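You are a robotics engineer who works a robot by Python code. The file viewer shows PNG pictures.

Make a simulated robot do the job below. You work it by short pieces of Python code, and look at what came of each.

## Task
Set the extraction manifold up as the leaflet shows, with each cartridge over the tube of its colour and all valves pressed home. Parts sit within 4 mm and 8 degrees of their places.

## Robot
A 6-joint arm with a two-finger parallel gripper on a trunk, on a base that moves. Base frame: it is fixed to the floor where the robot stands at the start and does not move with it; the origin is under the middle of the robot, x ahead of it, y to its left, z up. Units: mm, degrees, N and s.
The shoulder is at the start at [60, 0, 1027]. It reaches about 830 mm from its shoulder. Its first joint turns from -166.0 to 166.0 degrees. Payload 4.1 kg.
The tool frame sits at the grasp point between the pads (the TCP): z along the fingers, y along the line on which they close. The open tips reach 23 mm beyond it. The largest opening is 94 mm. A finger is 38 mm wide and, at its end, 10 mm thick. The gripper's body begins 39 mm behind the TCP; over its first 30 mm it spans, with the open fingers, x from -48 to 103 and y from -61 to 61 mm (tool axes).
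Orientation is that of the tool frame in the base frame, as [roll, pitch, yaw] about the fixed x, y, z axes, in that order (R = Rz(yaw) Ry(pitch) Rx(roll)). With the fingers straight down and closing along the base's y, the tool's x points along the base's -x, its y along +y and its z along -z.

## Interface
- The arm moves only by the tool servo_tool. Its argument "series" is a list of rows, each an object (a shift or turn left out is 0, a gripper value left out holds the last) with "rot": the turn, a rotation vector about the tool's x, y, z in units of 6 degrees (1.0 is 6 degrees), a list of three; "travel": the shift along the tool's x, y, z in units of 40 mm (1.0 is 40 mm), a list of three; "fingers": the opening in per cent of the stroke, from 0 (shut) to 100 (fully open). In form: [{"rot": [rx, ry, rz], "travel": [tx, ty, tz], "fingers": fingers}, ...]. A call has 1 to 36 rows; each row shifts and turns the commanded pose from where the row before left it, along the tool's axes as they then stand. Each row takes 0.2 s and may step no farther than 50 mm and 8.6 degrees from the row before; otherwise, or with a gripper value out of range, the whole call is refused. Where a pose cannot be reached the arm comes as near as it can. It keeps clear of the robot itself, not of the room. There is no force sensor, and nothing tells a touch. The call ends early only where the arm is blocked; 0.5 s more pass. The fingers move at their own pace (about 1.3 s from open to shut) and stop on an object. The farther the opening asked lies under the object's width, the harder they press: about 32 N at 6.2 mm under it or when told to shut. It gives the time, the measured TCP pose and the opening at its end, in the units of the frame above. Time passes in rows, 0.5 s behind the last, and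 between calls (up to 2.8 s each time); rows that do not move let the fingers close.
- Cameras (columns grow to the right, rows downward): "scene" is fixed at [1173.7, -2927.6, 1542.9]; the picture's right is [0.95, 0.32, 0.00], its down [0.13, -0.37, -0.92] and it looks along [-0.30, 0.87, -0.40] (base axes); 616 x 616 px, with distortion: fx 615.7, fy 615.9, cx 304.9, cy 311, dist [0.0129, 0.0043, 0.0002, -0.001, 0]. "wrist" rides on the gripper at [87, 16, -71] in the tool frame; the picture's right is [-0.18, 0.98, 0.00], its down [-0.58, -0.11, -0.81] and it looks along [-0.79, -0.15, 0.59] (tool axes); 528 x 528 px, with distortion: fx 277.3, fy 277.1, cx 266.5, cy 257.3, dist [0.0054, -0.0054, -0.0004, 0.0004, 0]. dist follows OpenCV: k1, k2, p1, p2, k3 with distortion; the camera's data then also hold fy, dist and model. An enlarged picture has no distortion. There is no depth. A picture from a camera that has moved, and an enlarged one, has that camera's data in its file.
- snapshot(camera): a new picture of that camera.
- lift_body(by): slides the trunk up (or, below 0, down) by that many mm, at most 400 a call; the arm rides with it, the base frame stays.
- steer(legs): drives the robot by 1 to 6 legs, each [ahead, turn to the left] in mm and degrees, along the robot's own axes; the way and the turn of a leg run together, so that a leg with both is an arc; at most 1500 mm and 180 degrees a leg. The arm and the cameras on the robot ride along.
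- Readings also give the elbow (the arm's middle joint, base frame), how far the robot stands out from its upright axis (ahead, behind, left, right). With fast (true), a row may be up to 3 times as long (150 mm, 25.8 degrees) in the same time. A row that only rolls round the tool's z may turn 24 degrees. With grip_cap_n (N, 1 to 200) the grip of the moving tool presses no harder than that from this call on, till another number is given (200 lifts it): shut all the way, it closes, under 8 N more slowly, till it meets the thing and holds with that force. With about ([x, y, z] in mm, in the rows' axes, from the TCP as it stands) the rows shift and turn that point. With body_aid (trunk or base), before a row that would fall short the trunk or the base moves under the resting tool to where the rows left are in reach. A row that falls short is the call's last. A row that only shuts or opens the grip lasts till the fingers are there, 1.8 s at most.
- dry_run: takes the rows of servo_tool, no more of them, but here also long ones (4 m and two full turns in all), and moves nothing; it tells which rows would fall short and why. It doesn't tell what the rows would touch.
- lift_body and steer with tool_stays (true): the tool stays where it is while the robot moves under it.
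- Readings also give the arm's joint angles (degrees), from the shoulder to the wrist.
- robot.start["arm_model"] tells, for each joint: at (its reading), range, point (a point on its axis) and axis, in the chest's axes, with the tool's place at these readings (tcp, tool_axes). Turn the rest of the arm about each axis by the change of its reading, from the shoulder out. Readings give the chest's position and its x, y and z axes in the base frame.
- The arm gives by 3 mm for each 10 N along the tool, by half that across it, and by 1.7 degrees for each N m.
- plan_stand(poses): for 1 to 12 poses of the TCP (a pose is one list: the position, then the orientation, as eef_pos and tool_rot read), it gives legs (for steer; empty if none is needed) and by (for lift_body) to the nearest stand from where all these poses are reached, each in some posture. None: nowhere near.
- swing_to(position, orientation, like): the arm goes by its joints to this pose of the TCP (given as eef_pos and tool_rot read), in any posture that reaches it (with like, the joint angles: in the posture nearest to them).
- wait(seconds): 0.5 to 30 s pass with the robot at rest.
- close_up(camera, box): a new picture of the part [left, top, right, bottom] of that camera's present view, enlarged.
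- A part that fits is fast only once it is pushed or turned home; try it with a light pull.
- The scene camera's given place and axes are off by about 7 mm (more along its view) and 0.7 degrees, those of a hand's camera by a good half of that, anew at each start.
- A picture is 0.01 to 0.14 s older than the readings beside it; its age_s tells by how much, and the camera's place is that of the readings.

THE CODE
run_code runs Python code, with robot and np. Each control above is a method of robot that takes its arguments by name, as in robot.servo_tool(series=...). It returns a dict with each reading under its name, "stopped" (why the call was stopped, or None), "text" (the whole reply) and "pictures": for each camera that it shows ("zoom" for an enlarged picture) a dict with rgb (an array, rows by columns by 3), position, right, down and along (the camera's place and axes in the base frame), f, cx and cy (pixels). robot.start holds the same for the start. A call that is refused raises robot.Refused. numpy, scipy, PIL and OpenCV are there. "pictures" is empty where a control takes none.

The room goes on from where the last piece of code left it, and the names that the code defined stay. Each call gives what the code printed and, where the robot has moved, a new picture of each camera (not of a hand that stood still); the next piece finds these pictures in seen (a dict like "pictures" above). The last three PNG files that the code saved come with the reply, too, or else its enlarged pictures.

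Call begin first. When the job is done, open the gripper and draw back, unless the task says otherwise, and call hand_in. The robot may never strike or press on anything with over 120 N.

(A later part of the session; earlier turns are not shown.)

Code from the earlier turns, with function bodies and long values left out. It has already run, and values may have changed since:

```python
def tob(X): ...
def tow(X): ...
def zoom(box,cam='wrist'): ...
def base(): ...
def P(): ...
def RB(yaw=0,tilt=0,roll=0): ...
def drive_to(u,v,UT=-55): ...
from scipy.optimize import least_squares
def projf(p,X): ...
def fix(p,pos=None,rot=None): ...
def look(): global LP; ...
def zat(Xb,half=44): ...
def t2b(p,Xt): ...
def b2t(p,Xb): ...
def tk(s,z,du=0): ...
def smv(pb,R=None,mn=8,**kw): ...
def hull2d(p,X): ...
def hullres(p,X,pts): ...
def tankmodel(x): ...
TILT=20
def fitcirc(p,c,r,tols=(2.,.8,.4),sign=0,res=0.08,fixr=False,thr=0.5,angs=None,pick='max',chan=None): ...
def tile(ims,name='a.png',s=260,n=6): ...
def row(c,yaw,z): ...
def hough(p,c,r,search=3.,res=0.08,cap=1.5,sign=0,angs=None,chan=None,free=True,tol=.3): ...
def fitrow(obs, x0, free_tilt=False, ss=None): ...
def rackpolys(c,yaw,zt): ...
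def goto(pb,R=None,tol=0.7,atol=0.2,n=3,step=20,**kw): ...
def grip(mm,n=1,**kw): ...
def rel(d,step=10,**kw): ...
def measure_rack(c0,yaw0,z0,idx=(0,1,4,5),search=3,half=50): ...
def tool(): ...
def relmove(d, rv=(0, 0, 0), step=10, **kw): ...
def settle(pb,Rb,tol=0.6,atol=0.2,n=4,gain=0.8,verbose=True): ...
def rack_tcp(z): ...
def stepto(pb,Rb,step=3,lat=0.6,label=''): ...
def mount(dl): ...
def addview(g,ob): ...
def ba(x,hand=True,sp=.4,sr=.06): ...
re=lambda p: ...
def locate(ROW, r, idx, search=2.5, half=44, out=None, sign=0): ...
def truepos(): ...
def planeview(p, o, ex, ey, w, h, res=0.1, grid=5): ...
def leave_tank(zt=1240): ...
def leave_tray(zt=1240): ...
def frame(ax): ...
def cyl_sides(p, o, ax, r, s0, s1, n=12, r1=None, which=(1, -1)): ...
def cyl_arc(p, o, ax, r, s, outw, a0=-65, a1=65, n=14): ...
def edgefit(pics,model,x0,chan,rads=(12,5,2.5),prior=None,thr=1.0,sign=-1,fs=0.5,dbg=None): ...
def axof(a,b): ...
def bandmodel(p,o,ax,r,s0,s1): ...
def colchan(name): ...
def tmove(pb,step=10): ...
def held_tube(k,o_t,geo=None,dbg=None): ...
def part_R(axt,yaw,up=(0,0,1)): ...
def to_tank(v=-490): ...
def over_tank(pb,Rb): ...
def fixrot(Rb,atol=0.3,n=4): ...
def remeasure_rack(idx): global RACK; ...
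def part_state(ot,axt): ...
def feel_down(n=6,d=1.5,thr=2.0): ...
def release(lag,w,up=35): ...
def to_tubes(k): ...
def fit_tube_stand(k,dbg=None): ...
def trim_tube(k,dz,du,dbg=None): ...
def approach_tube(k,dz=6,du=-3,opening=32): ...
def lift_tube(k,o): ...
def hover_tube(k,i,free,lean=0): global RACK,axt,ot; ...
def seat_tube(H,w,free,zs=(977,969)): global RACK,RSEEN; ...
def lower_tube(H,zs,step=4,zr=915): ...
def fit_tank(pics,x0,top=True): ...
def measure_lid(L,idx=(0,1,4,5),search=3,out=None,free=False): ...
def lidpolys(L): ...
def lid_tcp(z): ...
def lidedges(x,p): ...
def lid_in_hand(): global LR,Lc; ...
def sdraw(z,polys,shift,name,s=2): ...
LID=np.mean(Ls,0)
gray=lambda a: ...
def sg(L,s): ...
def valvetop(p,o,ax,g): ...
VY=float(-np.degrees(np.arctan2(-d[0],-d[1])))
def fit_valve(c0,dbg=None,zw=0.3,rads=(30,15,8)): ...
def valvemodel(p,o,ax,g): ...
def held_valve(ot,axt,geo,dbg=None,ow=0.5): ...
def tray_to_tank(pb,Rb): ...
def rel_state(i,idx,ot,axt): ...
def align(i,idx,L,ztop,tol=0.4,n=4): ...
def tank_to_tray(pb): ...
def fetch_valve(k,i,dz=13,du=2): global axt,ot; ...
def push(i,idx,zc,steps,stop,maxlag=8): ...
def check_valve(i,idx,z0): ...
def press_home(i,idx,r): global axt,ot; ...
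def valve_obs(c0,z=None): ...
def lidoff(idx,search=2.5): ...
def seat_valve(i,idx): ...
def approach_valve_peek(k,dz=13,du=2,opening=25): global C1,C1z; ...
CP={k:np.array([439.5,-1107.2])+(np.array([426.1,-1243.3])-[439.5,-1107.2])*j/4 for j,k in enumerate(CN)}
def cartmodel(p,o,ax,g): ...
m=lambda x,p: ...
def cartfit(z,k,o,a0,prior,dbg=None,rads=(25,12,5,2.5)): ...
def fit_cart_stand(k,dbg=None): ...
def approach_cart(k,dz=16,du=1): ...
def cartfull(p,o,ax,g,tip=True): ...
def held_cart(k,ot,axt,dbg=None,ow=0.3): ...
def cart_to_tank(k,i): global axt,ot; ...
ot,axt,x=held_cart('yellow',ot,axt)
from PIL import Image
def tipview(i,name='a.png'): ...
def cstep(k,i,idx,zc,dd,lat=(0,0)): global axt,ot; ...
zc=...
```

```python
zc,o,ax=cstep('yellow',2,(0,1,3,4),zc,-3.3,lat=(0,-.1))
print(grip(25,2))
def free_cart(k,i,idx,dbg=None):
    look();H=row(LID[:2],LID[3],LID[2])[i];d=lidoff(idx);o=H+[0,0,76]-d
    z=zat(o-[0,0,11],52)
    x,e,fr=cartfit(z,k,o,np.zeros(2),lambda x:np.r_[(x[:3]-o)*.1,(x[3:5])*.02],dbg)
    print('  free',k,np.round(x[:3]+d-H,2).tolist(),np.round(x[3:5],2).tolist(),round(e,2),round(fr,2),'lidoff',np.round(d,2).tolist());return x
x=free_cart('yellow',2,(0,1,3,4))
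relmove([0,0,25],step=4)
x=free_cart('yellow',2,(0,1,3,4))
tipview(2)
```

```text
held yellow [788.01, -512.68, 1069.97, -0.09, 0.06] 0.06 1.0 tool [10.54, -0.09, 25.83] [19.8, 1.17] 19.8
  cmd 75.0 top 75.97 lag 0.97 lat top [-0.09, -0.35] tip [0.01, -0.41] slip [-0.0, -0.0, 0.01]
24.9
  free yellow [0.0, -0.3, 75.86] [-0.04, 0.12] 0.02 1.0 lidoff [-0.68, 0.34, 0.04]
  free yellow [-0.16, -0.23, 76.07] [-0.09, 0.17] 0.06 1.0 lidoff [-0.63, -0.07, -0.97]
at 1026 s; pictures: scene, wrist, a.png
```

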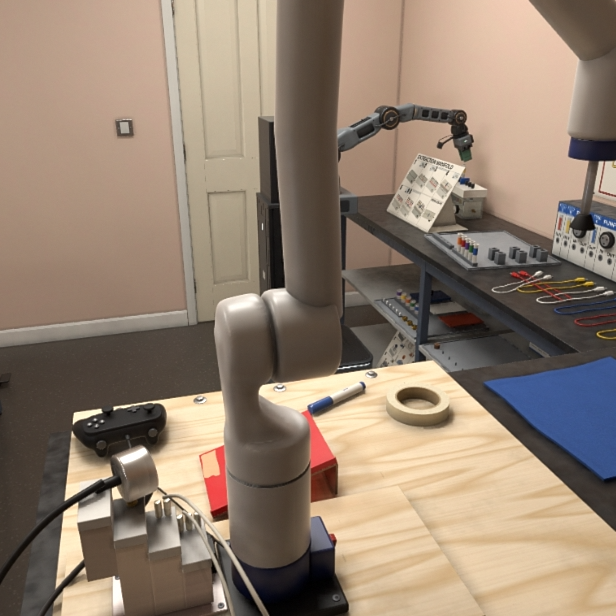

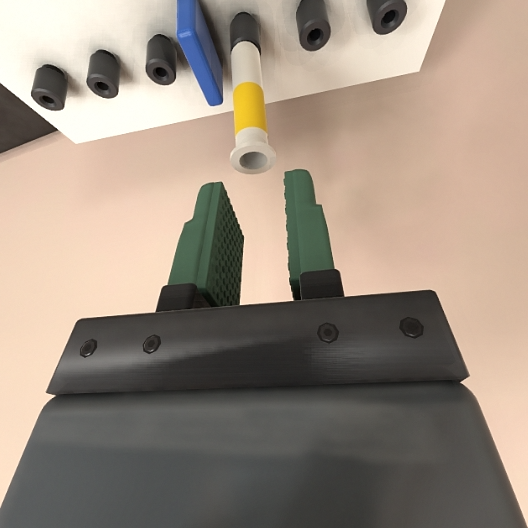

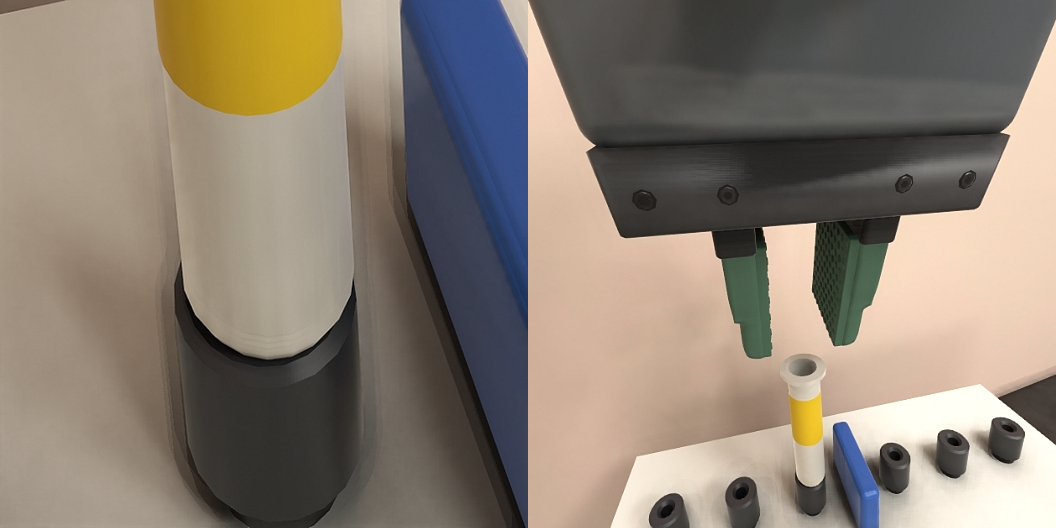

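```python
print(CP)
relmove([0,0,35],step=10)
leave_tank();drive_to(-20,CP['orange'][1]+85);print(base(),P())
```

```text
{'yellow': array([  439.7, -1108.5]), 'orange': array([  436.1, -1141.2]), 'red': array([  432.8, -1175.2]), 'purple': array([  429.5, -1209.3]), 'green': array([  426.1, -1243.3]), 'blue': array([  422.8, -1277.3])}
base [  -19.8 -1057.1    -0.1]
(np.float64(-19.78583766568949), np.float64(-1057.1331423372683), np.float64(-0.09472288104510085)) [  372.5 -1057.8  1241.8]
at 1043 s; pictures: scene, wrist
```

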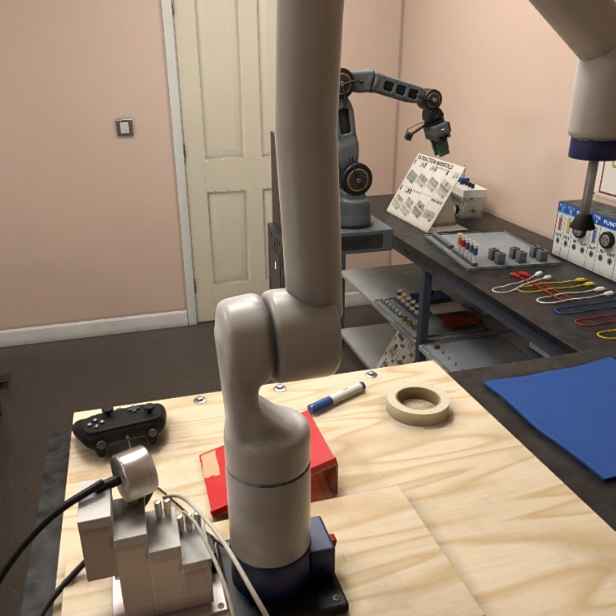

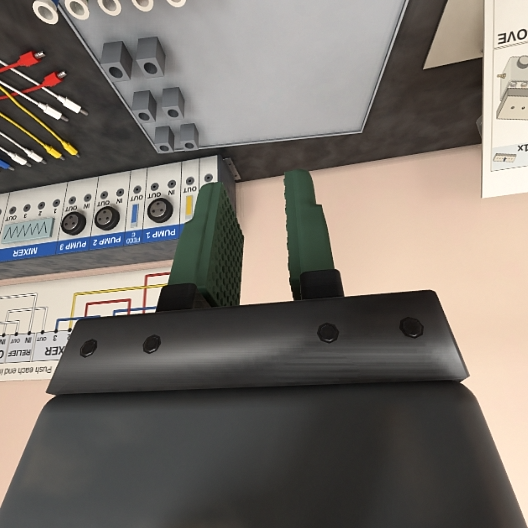

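```python
k='orange'
smv([425,CP[k][1]+10,1120],RB(VY-90,TILT),step=30,astep=6)
ot,axt=approach_cart(k);print(ot,axt)
```

```text
orange [436.26, -1141.9, 933.0, 0.07, 0.03] 0.22 1.0
  orange [436.49, -1141.52, 932.57, 0.01, 0.08] 0.08 0.94
  trim [-0.1 -0.1  0.5]
[10.3 -0.2 25.5] [-0.3  0.  -0.9]
at 1052 s; pictures: scene, wrist, a.png
```

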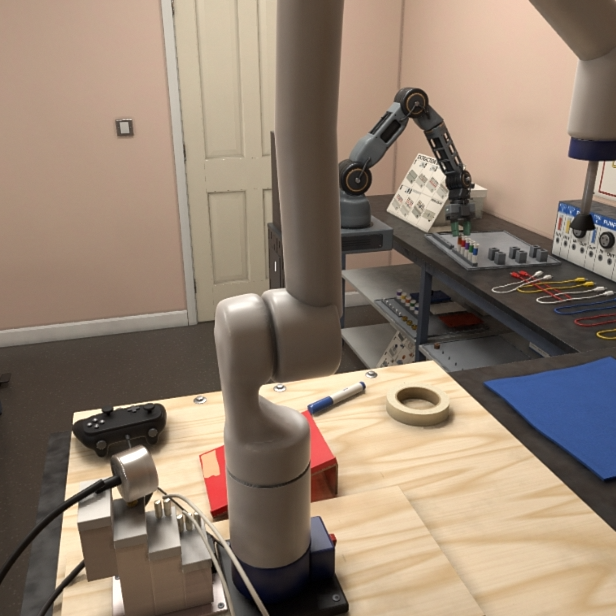

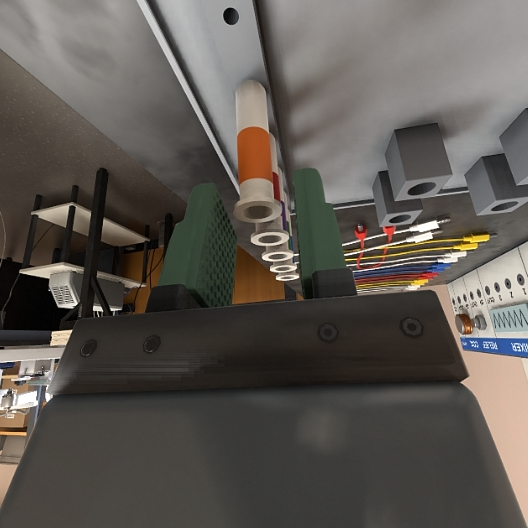

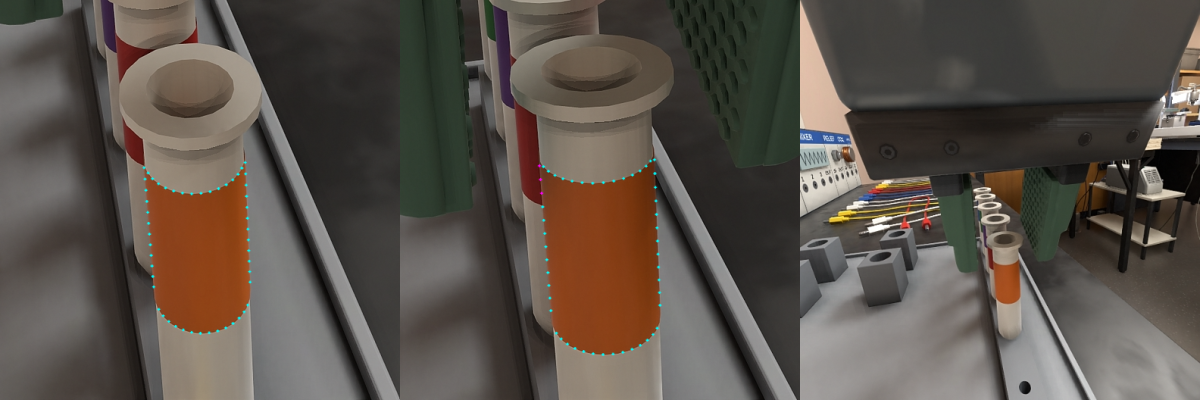

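```python
def lift_cart(k):
    global ot,axt
    w=grip(0,3,grip_cap_n=18);print('grip',w);assert 18.5<w<21
    ot,axt,x=held_cart(k,ot,axt)
    relmove([0,0,14],step=2); relmove([0,0,75],step=8)
    dbg=[];ot,axt,x=held_cart(k,ot,axt,dbg);dbg.append(LP['rgb'][::-1,::-1]);tile(dbg,'a.png',528,2)
lift_cart(k)
```

```text
grip 19.6
  held orange [436.89, -1141.13, 932.84, 0.46, 0.26] 0.17 0.94 tool [10.41, -0.01, 24.95] [19.9, 0.71] 19.6
  held orange [435.89, -1141.73, 1021.55, 0.47, 0.19] 0.13 1.0 tool [10.4, -0.01, 24.95] [19.92, 0.74] 19.6
at 1058 s; pictures: scene, wrist, a.png
```

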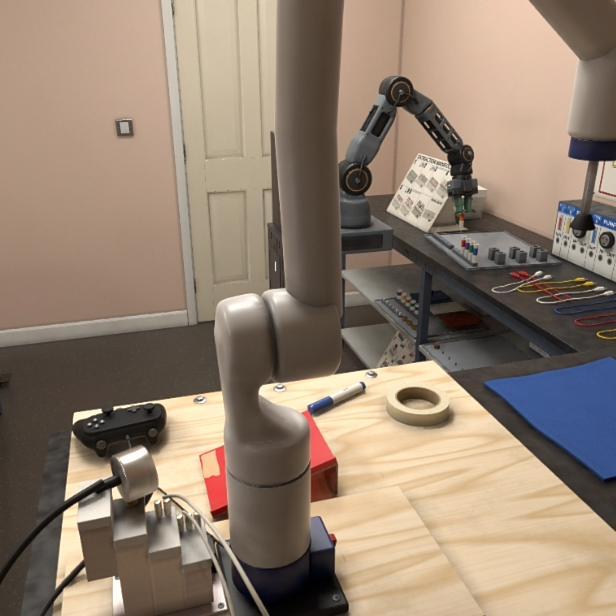

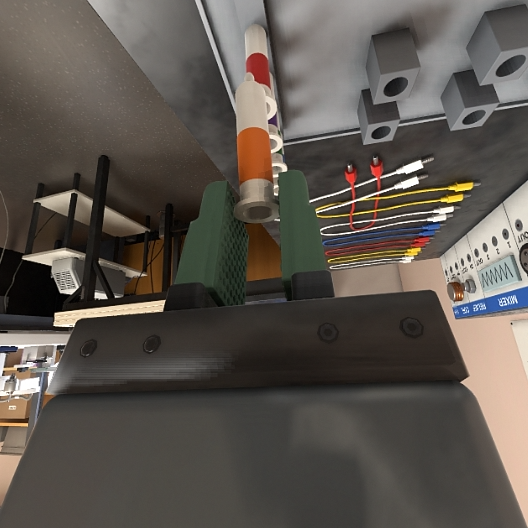

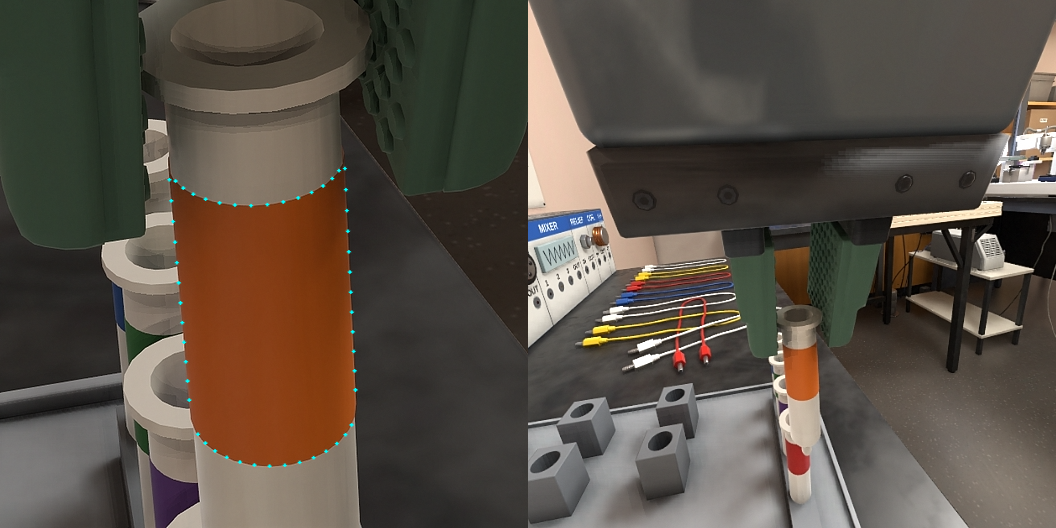

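```python
H=cart_to_tank(k,4)
ot,axt,x=held_cart(k,ot,axt)
o=align(4,(3,4,5,1),65,100,tol=.8,n=3)
o=align(4,(3,4,5,1),65,91)
tipview(4)
```

```text
base [  50.3 -564.5   -0.8]
  held orange [776.25, -594.52, 1109.22, 0.06, -0.22] 0.22 1.0 tool [10.34, -0.03, 25.07] [20.03, 0.73] 19.6
rot [-0.2 -0.1 -0. ]
  held orange [776.75, -595.09, 1096.2, 0.09, -0.18] 0.12 1.0 tool [10.33, -0.03, 25.08] [20.04, 0.72] 19.6
   valve 1 rejected 0.06 0.4
  top z 101.44 lat [-0.31, 0.4]
   valve 1 rejected 0.16 0.45
  top z 100.62 lat [-0.32, 0.61]
   valve 1 rejected 0.16 0.43
  top z 100.62 lat [-0.32, 0.61]
   valve 1 rejected 0.05 0.7
  top z 90.31 lat [0.24, -0.34]
   valve 1 rejected 0.17 0.65
  top z 91.49 lat [0.27, -0.09]
at 1086 s; pictures: scene, wrist, a.png
```

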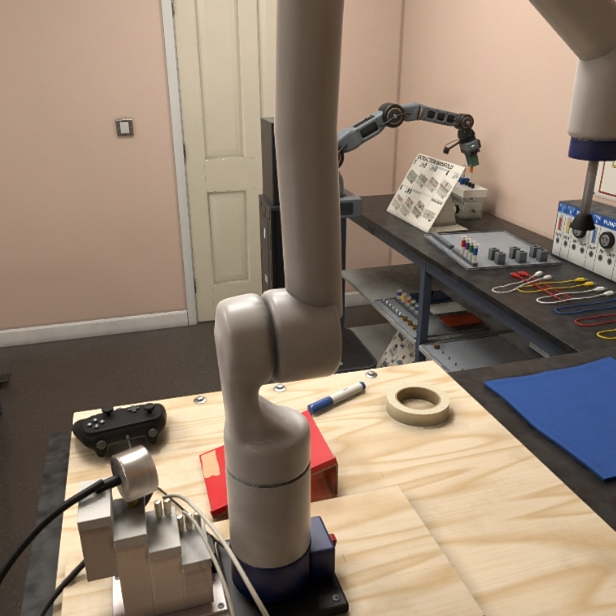

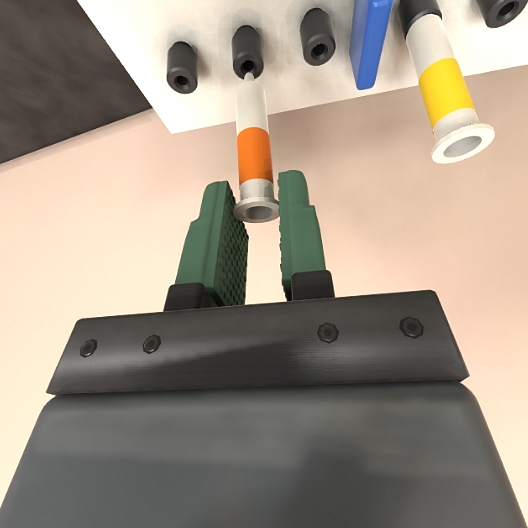

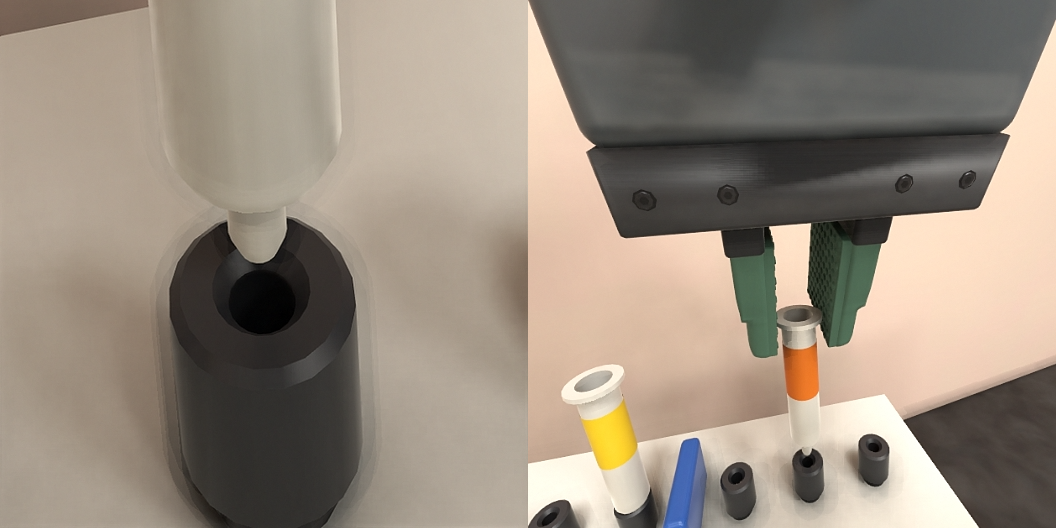

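```python
def insert(k,i,idx,zc):
    lat=(0,0)
    for dd in (3.5,2.5,2,2,2,2,1.5,1.5,1,1,1):
        zc,o,ax=cstep(k,i,idx,zc,dd,lat)
        tip=(o-62*ax)[:2]
        lat=tuple(-0.6*tip) if np.linalg.norm(tip)>.45 and o[2]>79 else (0,0)
        if o[2]>77 and o[2]-zc>2.2: print('EARLY RESISTANCE');return zc,o,False
        if o[2]-zc>3.5: break
    return zc,o,abs(o[2]-76)<.6
zc,o,ok=insert(k,4,(3,5),91.3);print(ok);tipview(4)
```

```text
held orange [775.99, -594.65, 1081.86, 0.08, -0.19] 0.21 1.0 tool [10.36, -0.03, 25.04] [20.0, 0.72] 19.6
  cmd 87.8 top 88.13 lag 0.33 lat top [-0.45, 0.2] tip [-0.54, 0.4] slip [-0.04, 0.01, 0.03]
  held orange [776.2, -595.57, 1080.11, 0.06, -0.16] 0.2 1.0 tool [10.37, -0.03, 25.02] [19.99, 0.72] 19.6
  cmd 85.3 top 85.30 lag 0.00 lat top [0.34, -0.39] tip [0.27, -0.22] slip [-0.06, 0.02, 0.04]
  held orange [777.1, -595.37, 1078.2, 0.12, -0.19] 0.22 1.0 tool [10.33, -0.03, 25.08] [20.02, 0.73] 19.6
  cmd 83.3 top 83.98 lag 0.68 lat top [0.49, -0.25] tip [0.36, -0.04] slip [0.0, 0.0, -0.01]
  held orange [777.51, -594.97, 1076.4, 0.16, -0.18] 0.22 1.0 tool [10.31, -0.04, 25.11] [20.06, 0.7] 19.6
  cmd 81.3 top 81.45 lag 0.15 lat top [0.57, -0.05] tip [0.4, 0.15] slip [0.03, -0.01, -0.02]
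  held orange [777.53, -594.5, 1073.98, 0.08, -0.16] 0.21 1.0 tool [10.36, -0.02, 25.03] [20.03, 0.72] 19.6
  cmd 79.3 top 79.88 lag 0.58 lat top [0.55, 0.07] tip [0.46, 0.24] slip [-0.04, 0.02, 0.03]
  held orange [777.81, -595.79, 1071.57, 0.25, 0.25] 0.22 1.0 tool [10.36, -0.03, 25.04] [20.02, 0.7] 19.6
  cmd 77.3 top 77.53 lag 0.23 lat top [0.52, -0.22] tip [0.26, -0.49] slip [-0.04, 0.01, 0.02]
  held orange [777.17, -595.61, 1070.73, 0.24, 0.31] 0.21 1.0 tool [10.32, -0.03, 25.09] [20.06, 0.71] 19.6
  cmd 75.8 top 76.23 lag 0.43 lat top [0.55, -0.15] tip [0.3, -0.49] slip [0.01, 0.0, -0.01]
  held orange [777.09, -595.56, 1070.59, 0.15, 0.3] 0.23 1.0 tool [10.35, -0.03, 25.06] [20.04, 0.68] 19.6
  cmd 74.3 top 76.05 lag 1.75 lat top [0.5, -0.13] tip [0.34, -0.46] slip [-0.02, 0.0, 0.01]
  held orange [777.66, -595.05, 1069.47, 0.1, 0.22] 0.21 1.0 tool [10.35, -0.03, 25.05] [20.04, 0.69] 19.6
  cmd 73.3 top 76.02 lag 2.72 lat top [0.44, -0.13] tip [0.34, -0.37] slip [-0.03, 0.01, 0.02]
  held orange [776.57, -595.17, 1069.7, -0.07, 0.29] 0.22 1.0 tool [10.36, -0.03, 25.03] [20.03, 0.7] 19.6
  cmd 72.3 top 75.93 lag 3.63 lat top [0.31, 0.05] tip [0.39, -0.26] slip [-0.05, 0.01, 0.03]
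True
at 1092 s; pictures: scene, wrist, a.png
```

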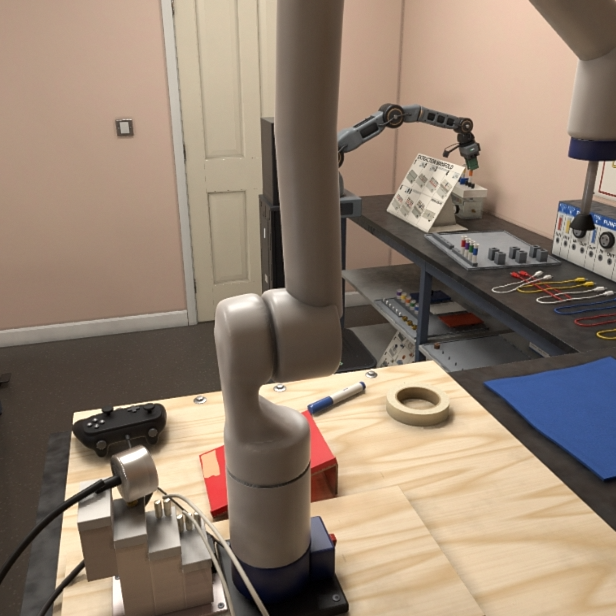

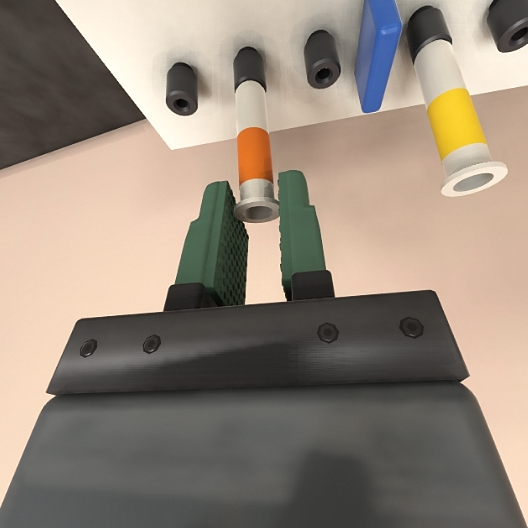

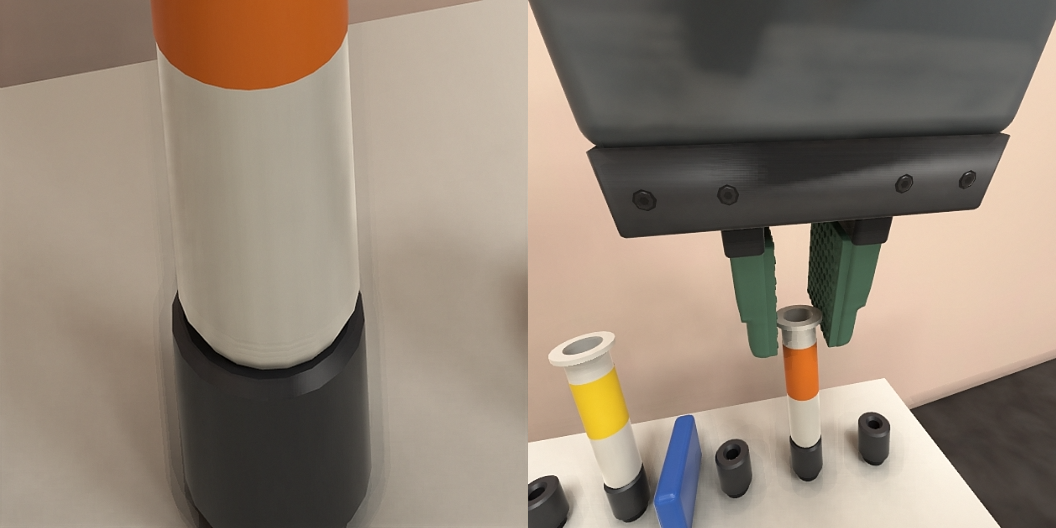

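```python
def release(k,i,idx,zc,o,w=24.5):
    zc,o,ax=cstep(k,i,idx,zc,-(o[2]-zc-0.9))
    print(grip(w,2));free_cart(k,i,idx)
    relmove([0,0,25],step=4);free_cart(k,i,idx);tipview(i,'b.png')
def fetch(k):
    global ot,axt
    relmove([0,0,35],step=10)
    leave_tank();drive_to(-20,CP[k][1]+85)
    smv([425,CP[k][1]+10,1120],RB(VY-90,TILT),step=30,astep=6)
    ot,axt=approach_cart(k);print(ot,axt)
release(k,4,(3,5),zc,o)
k='red';fetch(k)
```

```text
held orange [776.7, -595.35, 1069.85, -0.07, 0.35] 0.05 1.0 tool [10.19, -0.05, 25.26] [20.02, 0.7] 19.6
  cmd 75.0 top 75.81 lag 0.78 lat top [0.24, -0.03] tip [0.32, -0.41] slip [0.19, -0.04, -0.13]
24.8
  free orange [0.05, -0.31, 75.86] [-0.14, 0.04] 0.2 1.0 lidoff [-0.16, 0.32, -0.34]
  free orange [0.03, -0.33, 75.9] [-0.09, -0.02] 0.21 1.0 lidoff [-0.46, 0.54, 0.14]
base [  -21.7 -1087.     -0.3]
  red [431.98, -1175.7, 931.77, 0.06, 0.04] 0.12 1.0
  red [431.97, -1175.25, 933.44, 0.01, -0.03] 0.19 1.0
  trim [-0.3 -0.4  0.2]
[10.  -0.4 25.9] [-0.3  0.  -0.9]
at 1122 s; pictures: scene, wrist, b.png, a.png
```

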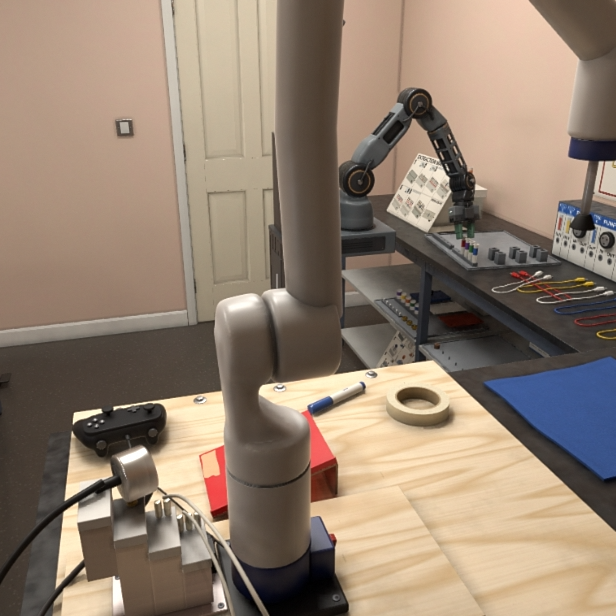

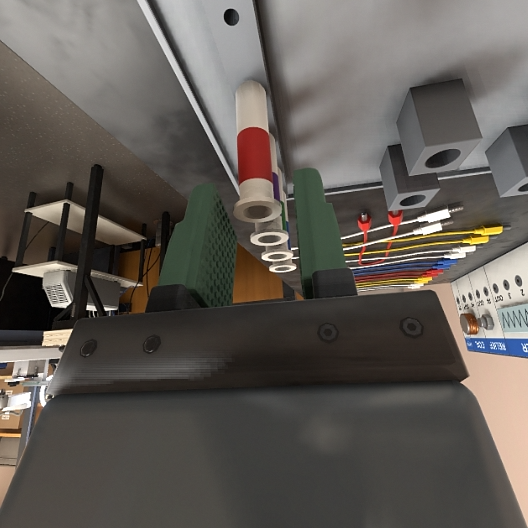

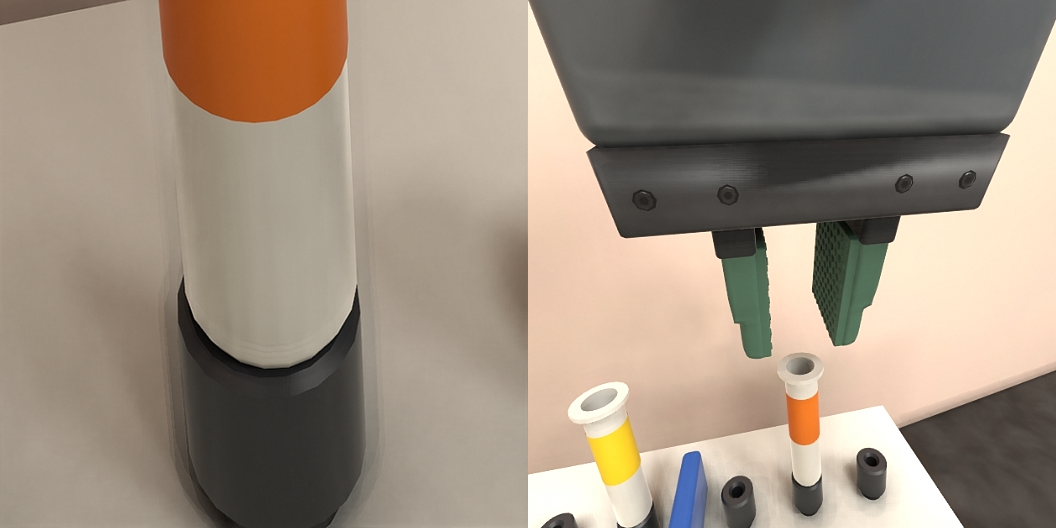

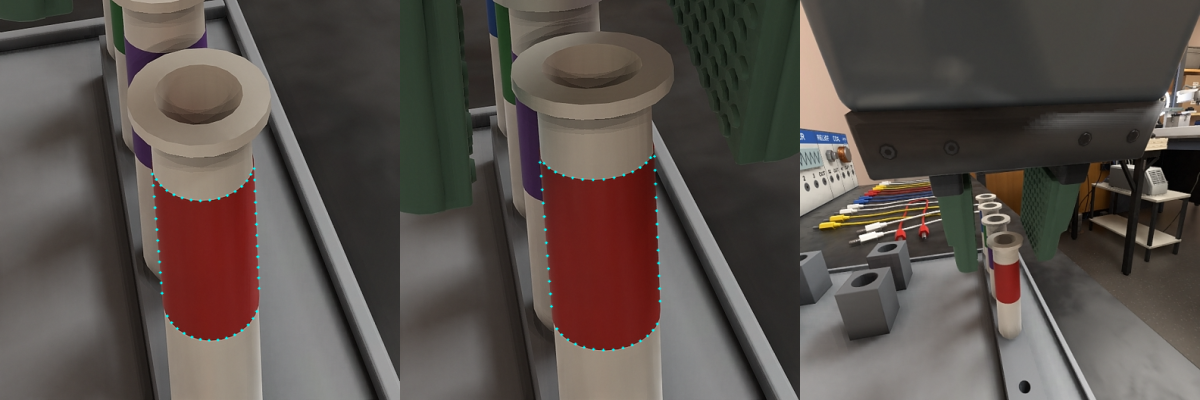

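```python
lift_cart(k)
H=cart_to_tank(k,1)
ot,axt,x=held_cart(k,ot,axt)
o=align(1,(0,1,3),65,101,tol=.8,n=2)
tipview(1,'b.png')
```

```text
grip 19.8
  held red [432.73, -1175.8, 934.02, 0.31, 0.03] 0.18 1.0 tool [9.91, 0.06, 26.05] [19.94, 0.11] 19.8
  held red [432.24, -1177.41, 1022.89, 0.32, 0.1] 0.06 1.0 tool [10.02, 0.1, 25.87] [19.84, 0.14] 19.8
base [  51.2 -468.    -0.2]
  held red [793.47, -474.86, 1109.43, 0.19, -0.15] 0.18 0.98 tool [9.85, 0.06, 26.15] [20.02, 0.11] 19.8
rot [-0.1 -0.2  0.1]
  held red [790.77, -475.85, 1096.23, 0.22, -0.1] 0.04 0.98 tool [9.82, 0.05, 26.19] [20.05, 0.11] 19.8
  top z 102.21 lat [-1.77, 0.58]
   valve 1 rejected 0.41 0.52
  top z 101.25 lat [0.63, 0.09]
at 1155 s; pictures: scene, wrist, a.png, b.png
```

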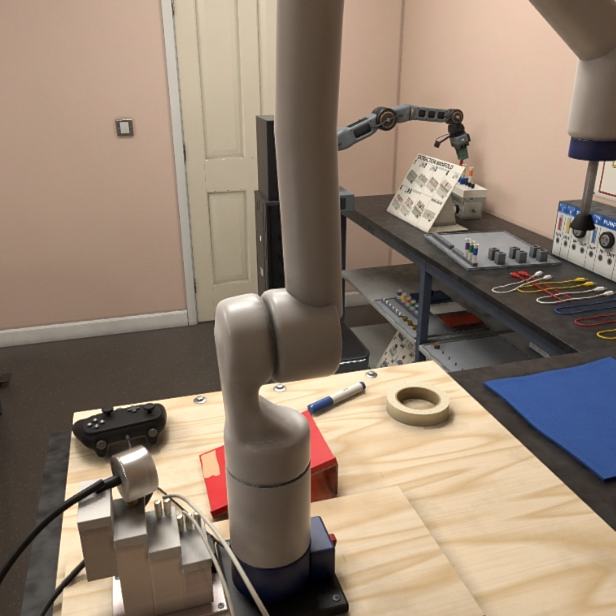

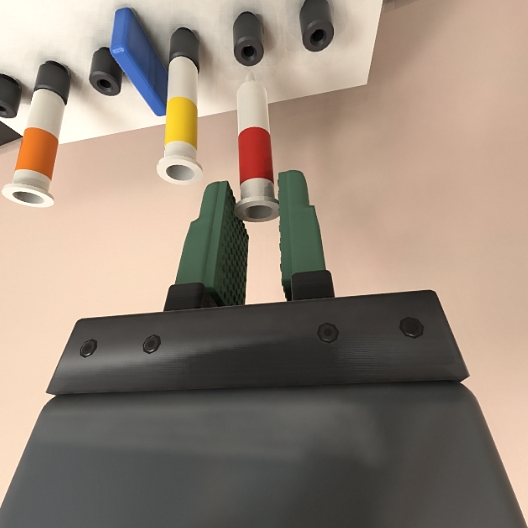

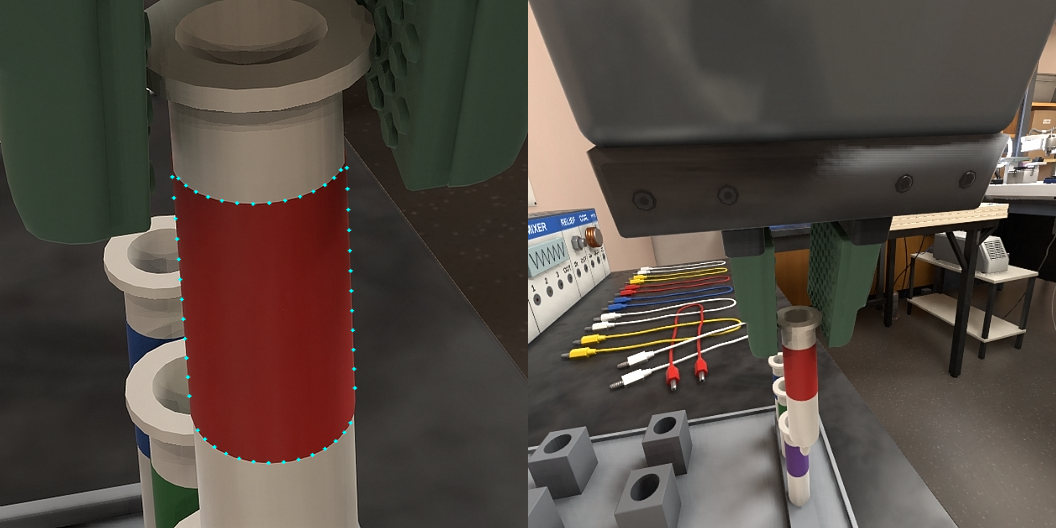

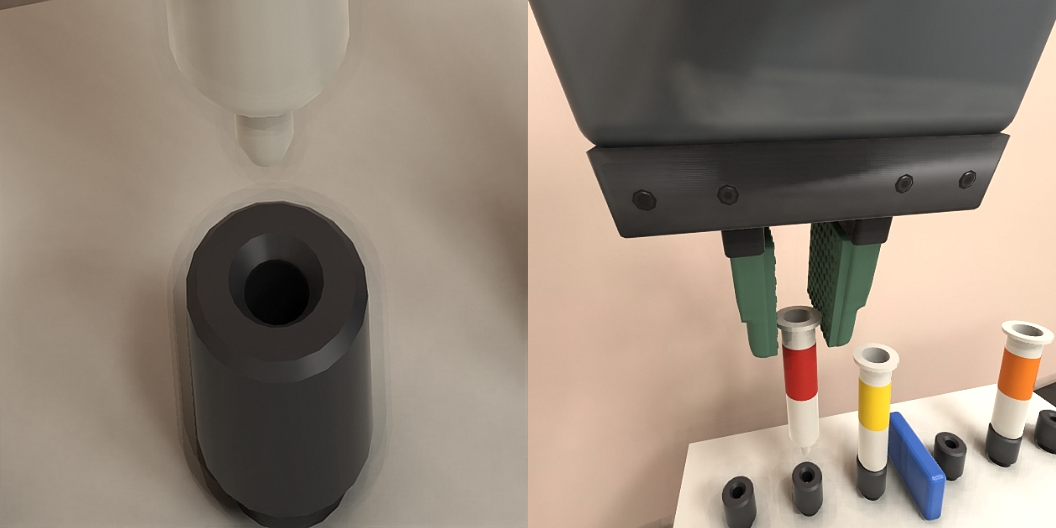

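```python
CART={2:('yellow',np.array([-.05,-.3,75.95])),4:('orange',np.array([.05,-.3,75.9]))}
def lidoff(idx,search=2.5):
    Hs=row(LID[:2],LID[3],LID[2]);obs=[]
    for i in idx:
        if i in CART:
            kk,off=CART[i];h=Hs[i]+off;z=zat(h-[0,0,11],56)
            c,e,fr=cartfit(z,kk,h,np.zeros(2),lambda x:np.r_[(x[:3]-h)*.1,x[3:5]*.5])
            if fr>.8 and e<.45: obs.append((z,h,c[:3]))
            else: print('   cart',i,'rejected',round(e,2),round(fr,2))
        else:
            h=Hs[i]+[0,0,21.9];z,c,e,fr=valve_obs(h)
            if fr>.7 and e<.45: obs.append((z,h,c))
            else: print('   valve',i,'rejected',round(e,2),round(fr,2))
    assert len(obs)>=2,'lid not seen'
    uv=[projf(p,tow(c))[0] for p,h,c in obs]
    f=lambda d:np.concatenate([(projf(p,tow(h-d))[0]-q)*np.linalg.norm(tow(h)-p['position'])/p['f'] for (p,h,c),q in zip(obs,uv)]+[d/0.5*0.03])
    s=least_squares(f,np.zeros(3))
    if np.abs(s.fun).max()>0.25: print('   lid fit residual',np.abs(s.fun).max())
    return s.x
look()
for idx in [(0,3),(0,2),(0,2,3),(0,1,2,3,4)]: print(idx,np.round(lidoff(idx),2).tolist())
o=align(1,(0,1,2,3),65,91);tipview(1)
```

```text
(0, 3) [-1.16, 1.34, -0.05]
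(0, 2) [-1.25, 1.34, 0.08]
(0, 2, 3) [-1.19, 1.34, -0.01]
   valve 1 rejected 0.56 0.52
(0, 1, 2, 3, 4) [-1.2, 1.35, 0.03]
  top z 101.27 lat [0.6, 0.07]
  top z 90.71 lat [0.18, -0.74]
  top z 90.13 lat [-1.03, -0.32]
  top z 91.47 lat [0.5, 0.68]
at 1157 s; pictures: scene, wrist, a.png
```

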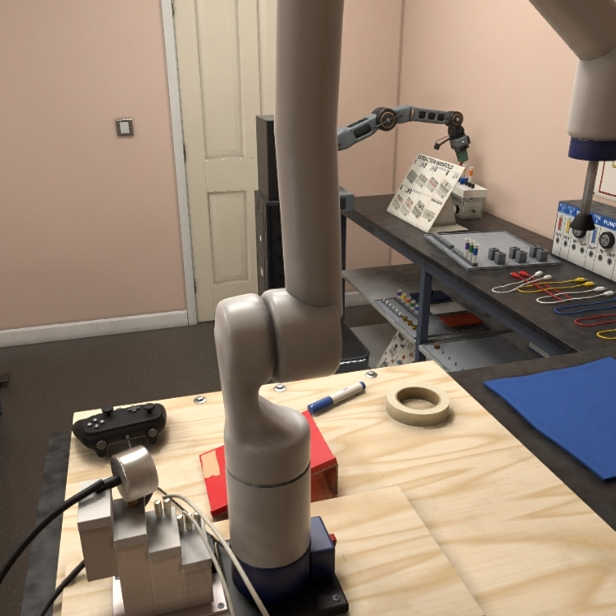

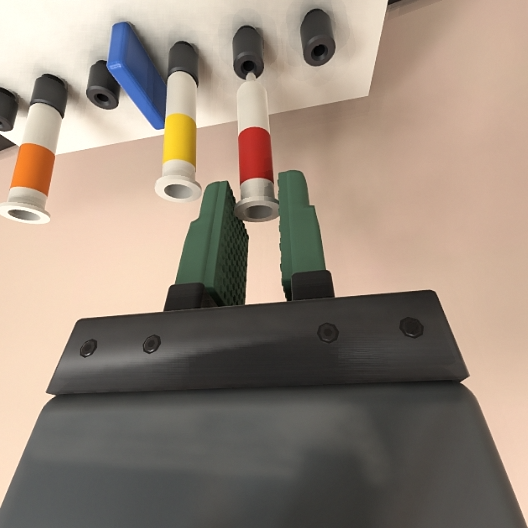

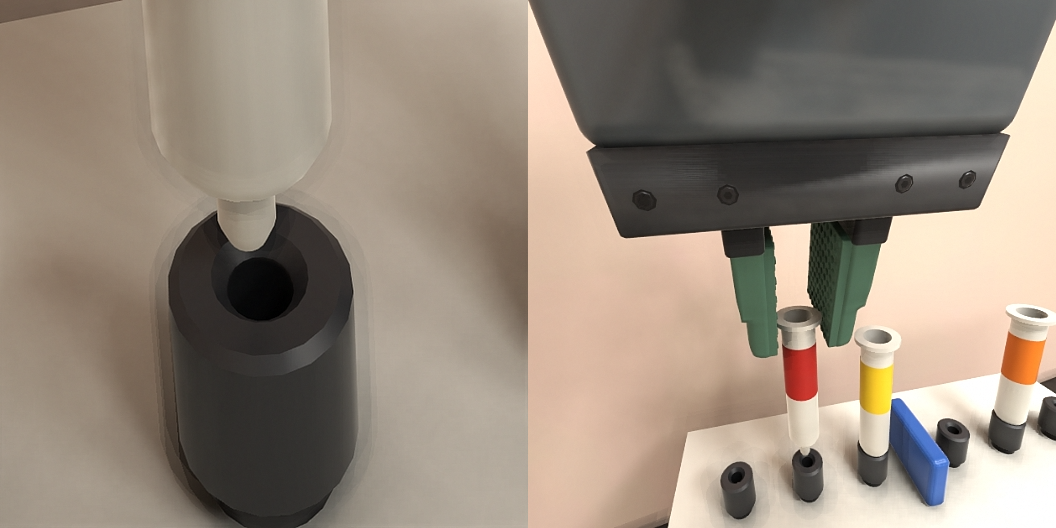

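```python
zc,o,ax=cstep(k,1,(0,2,3),91.2,1.5,(-.3,-.6))
zc,o,ok=insert(k,1,(0,2,3),zc);print(ok);tipview(1)
```

```text
held red [792.72, -477.14, 1085.29, 0.25, -0.21] 0.13 0.98 tool [9.84, 0.05, 26.17] [20.05, 0.1] 19.8
  cmd 89.7 top 90.24 lag 0.54 lat top [0.33, -0.49] tip [0.07, -0.26] slip [-0.02, 0.0, 0.01]
  held red [793.1, -476.05, 1079.94, 0.27, -0.14] 0.03 0.98 tool [9.77, 0.03, 26.27] [20.08, 0.08] 19.8
  cmd 86.2 top 85.95 lag -0.25 lat top [0.52, -0.25] tip [0.23, -0.09] slip [0.07, -0.03, -0.06]
  held red [793.73, -476.01, 1078.21, 0.22, -0.22] 0.2 0.98 tool [9.83, 0.05, 26.17] [20.04, 0.1] 19.8
  cmd 83.7 top 83.58 lag -0.12 lat top [0.61, -0.13] tip [0.36, 0.1] slip [-0.01, 0.0, 0.01]
  held red [792.78, -476.3, 1076.83, 0.25, -0.2] 0.2 0.98 tool [9.81, 0.05, 26.21] [20.06, 0.09] 19.8
  cmd 81.7 top 82.37 lag 0.67 lat top [0.63, -0.08] tip [0.35, 0.14] slip [0.01, -0.0, -0.01]
  held red [792.61, -475.82, 1074.39, 0.19, -0.22] 0.02 0.98 tool [9.84, 0.05, 26.16] [20.02, 0.09] 19.8
  cmd 79.7 top 79.96 lag 0.26 lat top [0.76, 0.08] tip [0.55, 0.32] slip [-0.03, 0.01, 0.02]
  held red [792.76, -475.16, 1072.54, 0.25, -0.17] 0.03 0.98 tool [9.81, 0.05, 26.2] [20.06, 0.12] 19.8
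  cmd 77.7 top 77.99 lag 0.29 lat top [0.28, 0.23] tip [0.01, 0.42] slip [0.02, -0.0, -0.01]
  held red [792.92, -476.08, 1069.42, 0.21, -0.15] 0.02 0.98 tool [9.8, 0.04, 26.21] [20.06, 0.09] 19.8
  cmd 75.7 top 76.33 lag 0.63 lat top [0.26, 0.25] tip [0.02, 0.41] slip [0.03, -0.01, -0.02]
  held red [791.72, -475.58, 1069.88, 0.14, -0.12] 0.07 0.98 tool [9.88, 0.06, 26.09] [19.98, 0.1] 19.8
  cmd 74.2 top 75.77 lag 1.57 lat top [0.22, 0.26] tip [0.07, 0.39] slip [-0.09, 0.02, 0.07]
  held red [792.07, -475.4, 1069.82, -0.17, -0.05] 0.16 0.98 tool [9.86, 0.06, 26.13] [20.0, 0.11] 19.8
  cmd 72.7 top 75.71 lag 3.01 lat top [-0.18, 0.29] tip [0.01, 0.34] slip [-0.05, 0.01, 0.04]
  held red [792.13, -475.45, 1069.75, -0.06, -0.05] 0.04 0.98 tool [9.82, 0.05, 26.19] [20.04, 0.11] 19.8
  cmd 71.7 top 75.65 lag 3.95 lat top [-0.06, 0.26] tip [0.0, 0.32] slip [0.01, -0.0, -0.0]
True
at 1163 s; pictures: scene, wrist, a.png
```

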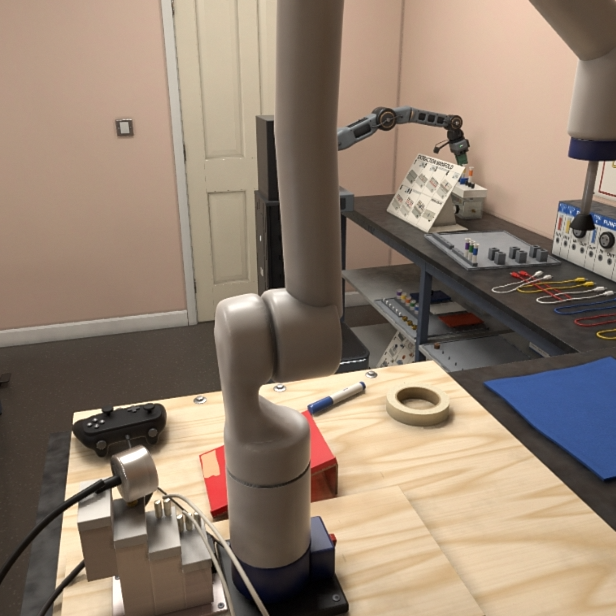

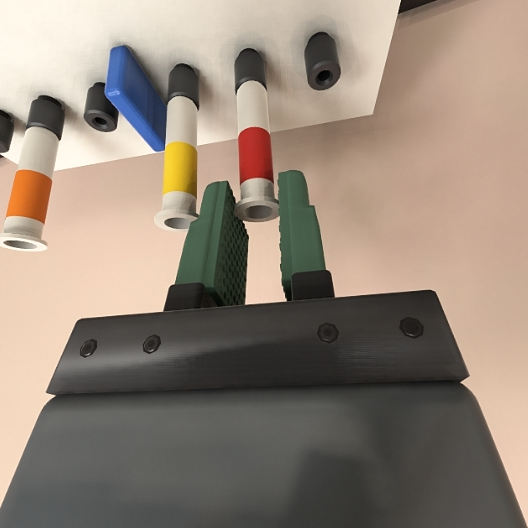

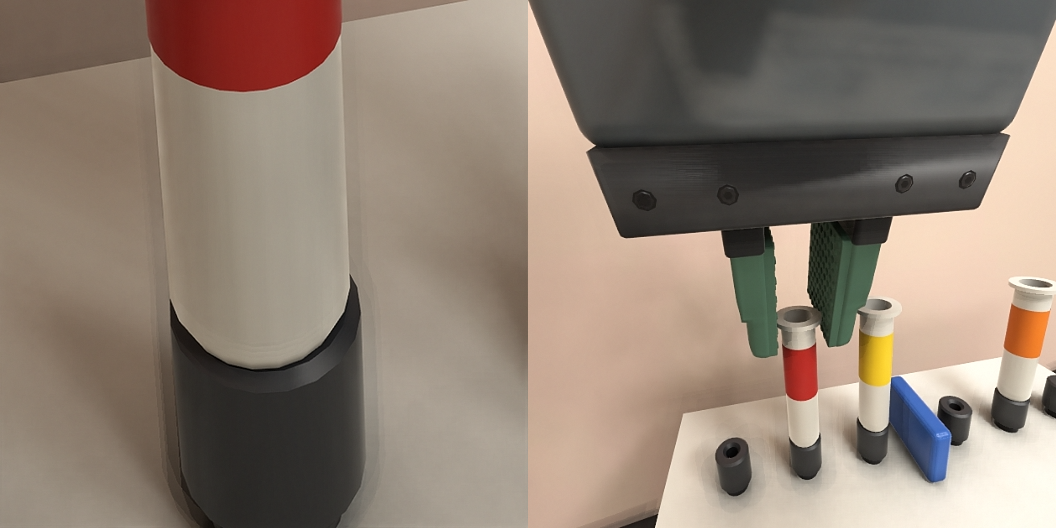

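```python
look();p=LP
C=b2t(p,tob(p['position']))[0];print('cam in tool',C)
d=lidoff((0,2,3));Hs=row(LID[:2],LID[3],LID[2])
fl=Hs[2]+[0,-.3,88]-d;print('yellow flange top in tool',b2t(p,fl))
def ray_t(p,uv):
    r=p['along']+p['right']*(uv[0]-p['cx'])/p['f']+p['down']*(uv[1]-p['cy'])/p['f']
    return p['tR'].T@np.array(r)
z=fix(zoom([150,160,250,260]))
Image.fromarray(z['rgb'][::-1,::-1]).resize((1056,1056)).save('a.png')
for uv in [(208,183),(187,225),(199,219),(176,282),(300,172),(315,206),(309,206),(326,270)]:
    r=ray_t(p,uv);t=(19-C[0])/r[0];print(uv,np.round(C+t*r,1))
```

```text
cam in tool [ 88.   19.2 -72. ]
yellow flange top in tool [[  5.4 -36.5  14.5]]
(208, 183) [ 19.  -18.9  22.2]
(187, 225) [ 19.  -24.   -0.9]
(199, 219) [ 19.  -19.6   1.4]
(176, 282) [ 19.  -23.1 -25.8]
(300, 172) [19.  19.5 20.3]
(315, 206) [19.  23.4  0.2]
(309, 206) [19.  21.3  0.6]
(326, 270) [ 19.   23.8 -26.8]
at 1163 s; pictures: a.png
```

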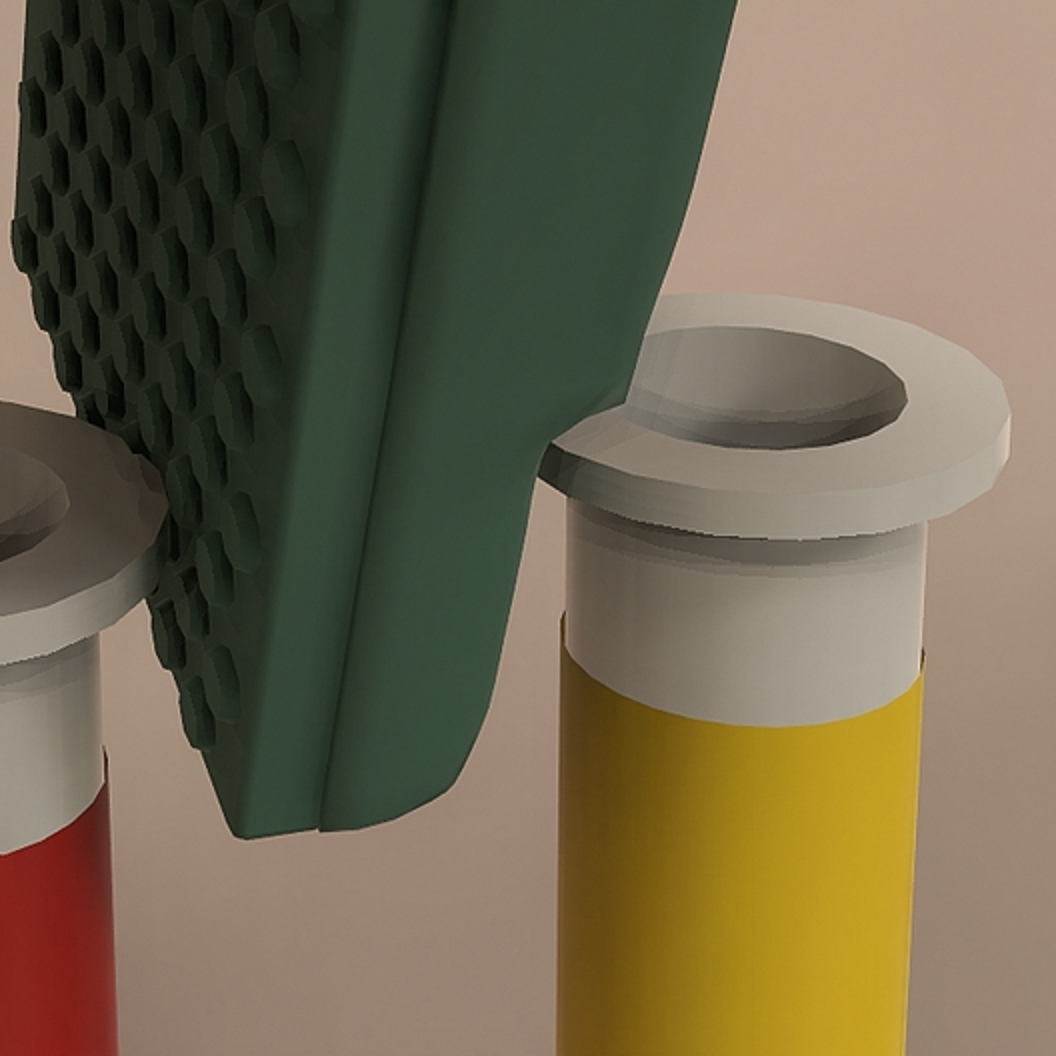

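```python
release(k,1,(0,2,3),zc,o,24)
k='purple';fetch(k)
```

```text
held red [792.05, -475.38, 1069.84, -0.13, -0.02] 0.21 0.98 tool [9.88, 0.06, 26.1] [19.95, 0.12] 19.8
  cmd 74.7 top 75.72 lag 0.97 lat top [-0.17, 0.3] tip [-0.03, 0.32] slip [-0.08, 0.02, 0.07]
24.1
  free red [-0.12, 0.32, 75.71] [-0.11, -0.01] 0.19 0.96 lidoff [-0.71, -0.17, 0.12]
  free red [-0.23, 0.31, 75.75] [-0.18, -0.03] 0.12 1.0 lidoff [-0.49, -0.41, -0.96]
base [  -16.1 -1128.1     0.2]
  purple [428.79, -1209.47, 932.11, 0.1, 0.04] 0.03 1.0
  purple [428.38, -1209.91, 932.96, 0.03, -0.13] 0.19 1.0
  trim [-0.4 -0.6  0.4]
[ 9.8 -0.4 25.8] [-0.3  0.  -0.9]
at 1195 s; pictures: scene, wrist, b.png, a.png
```

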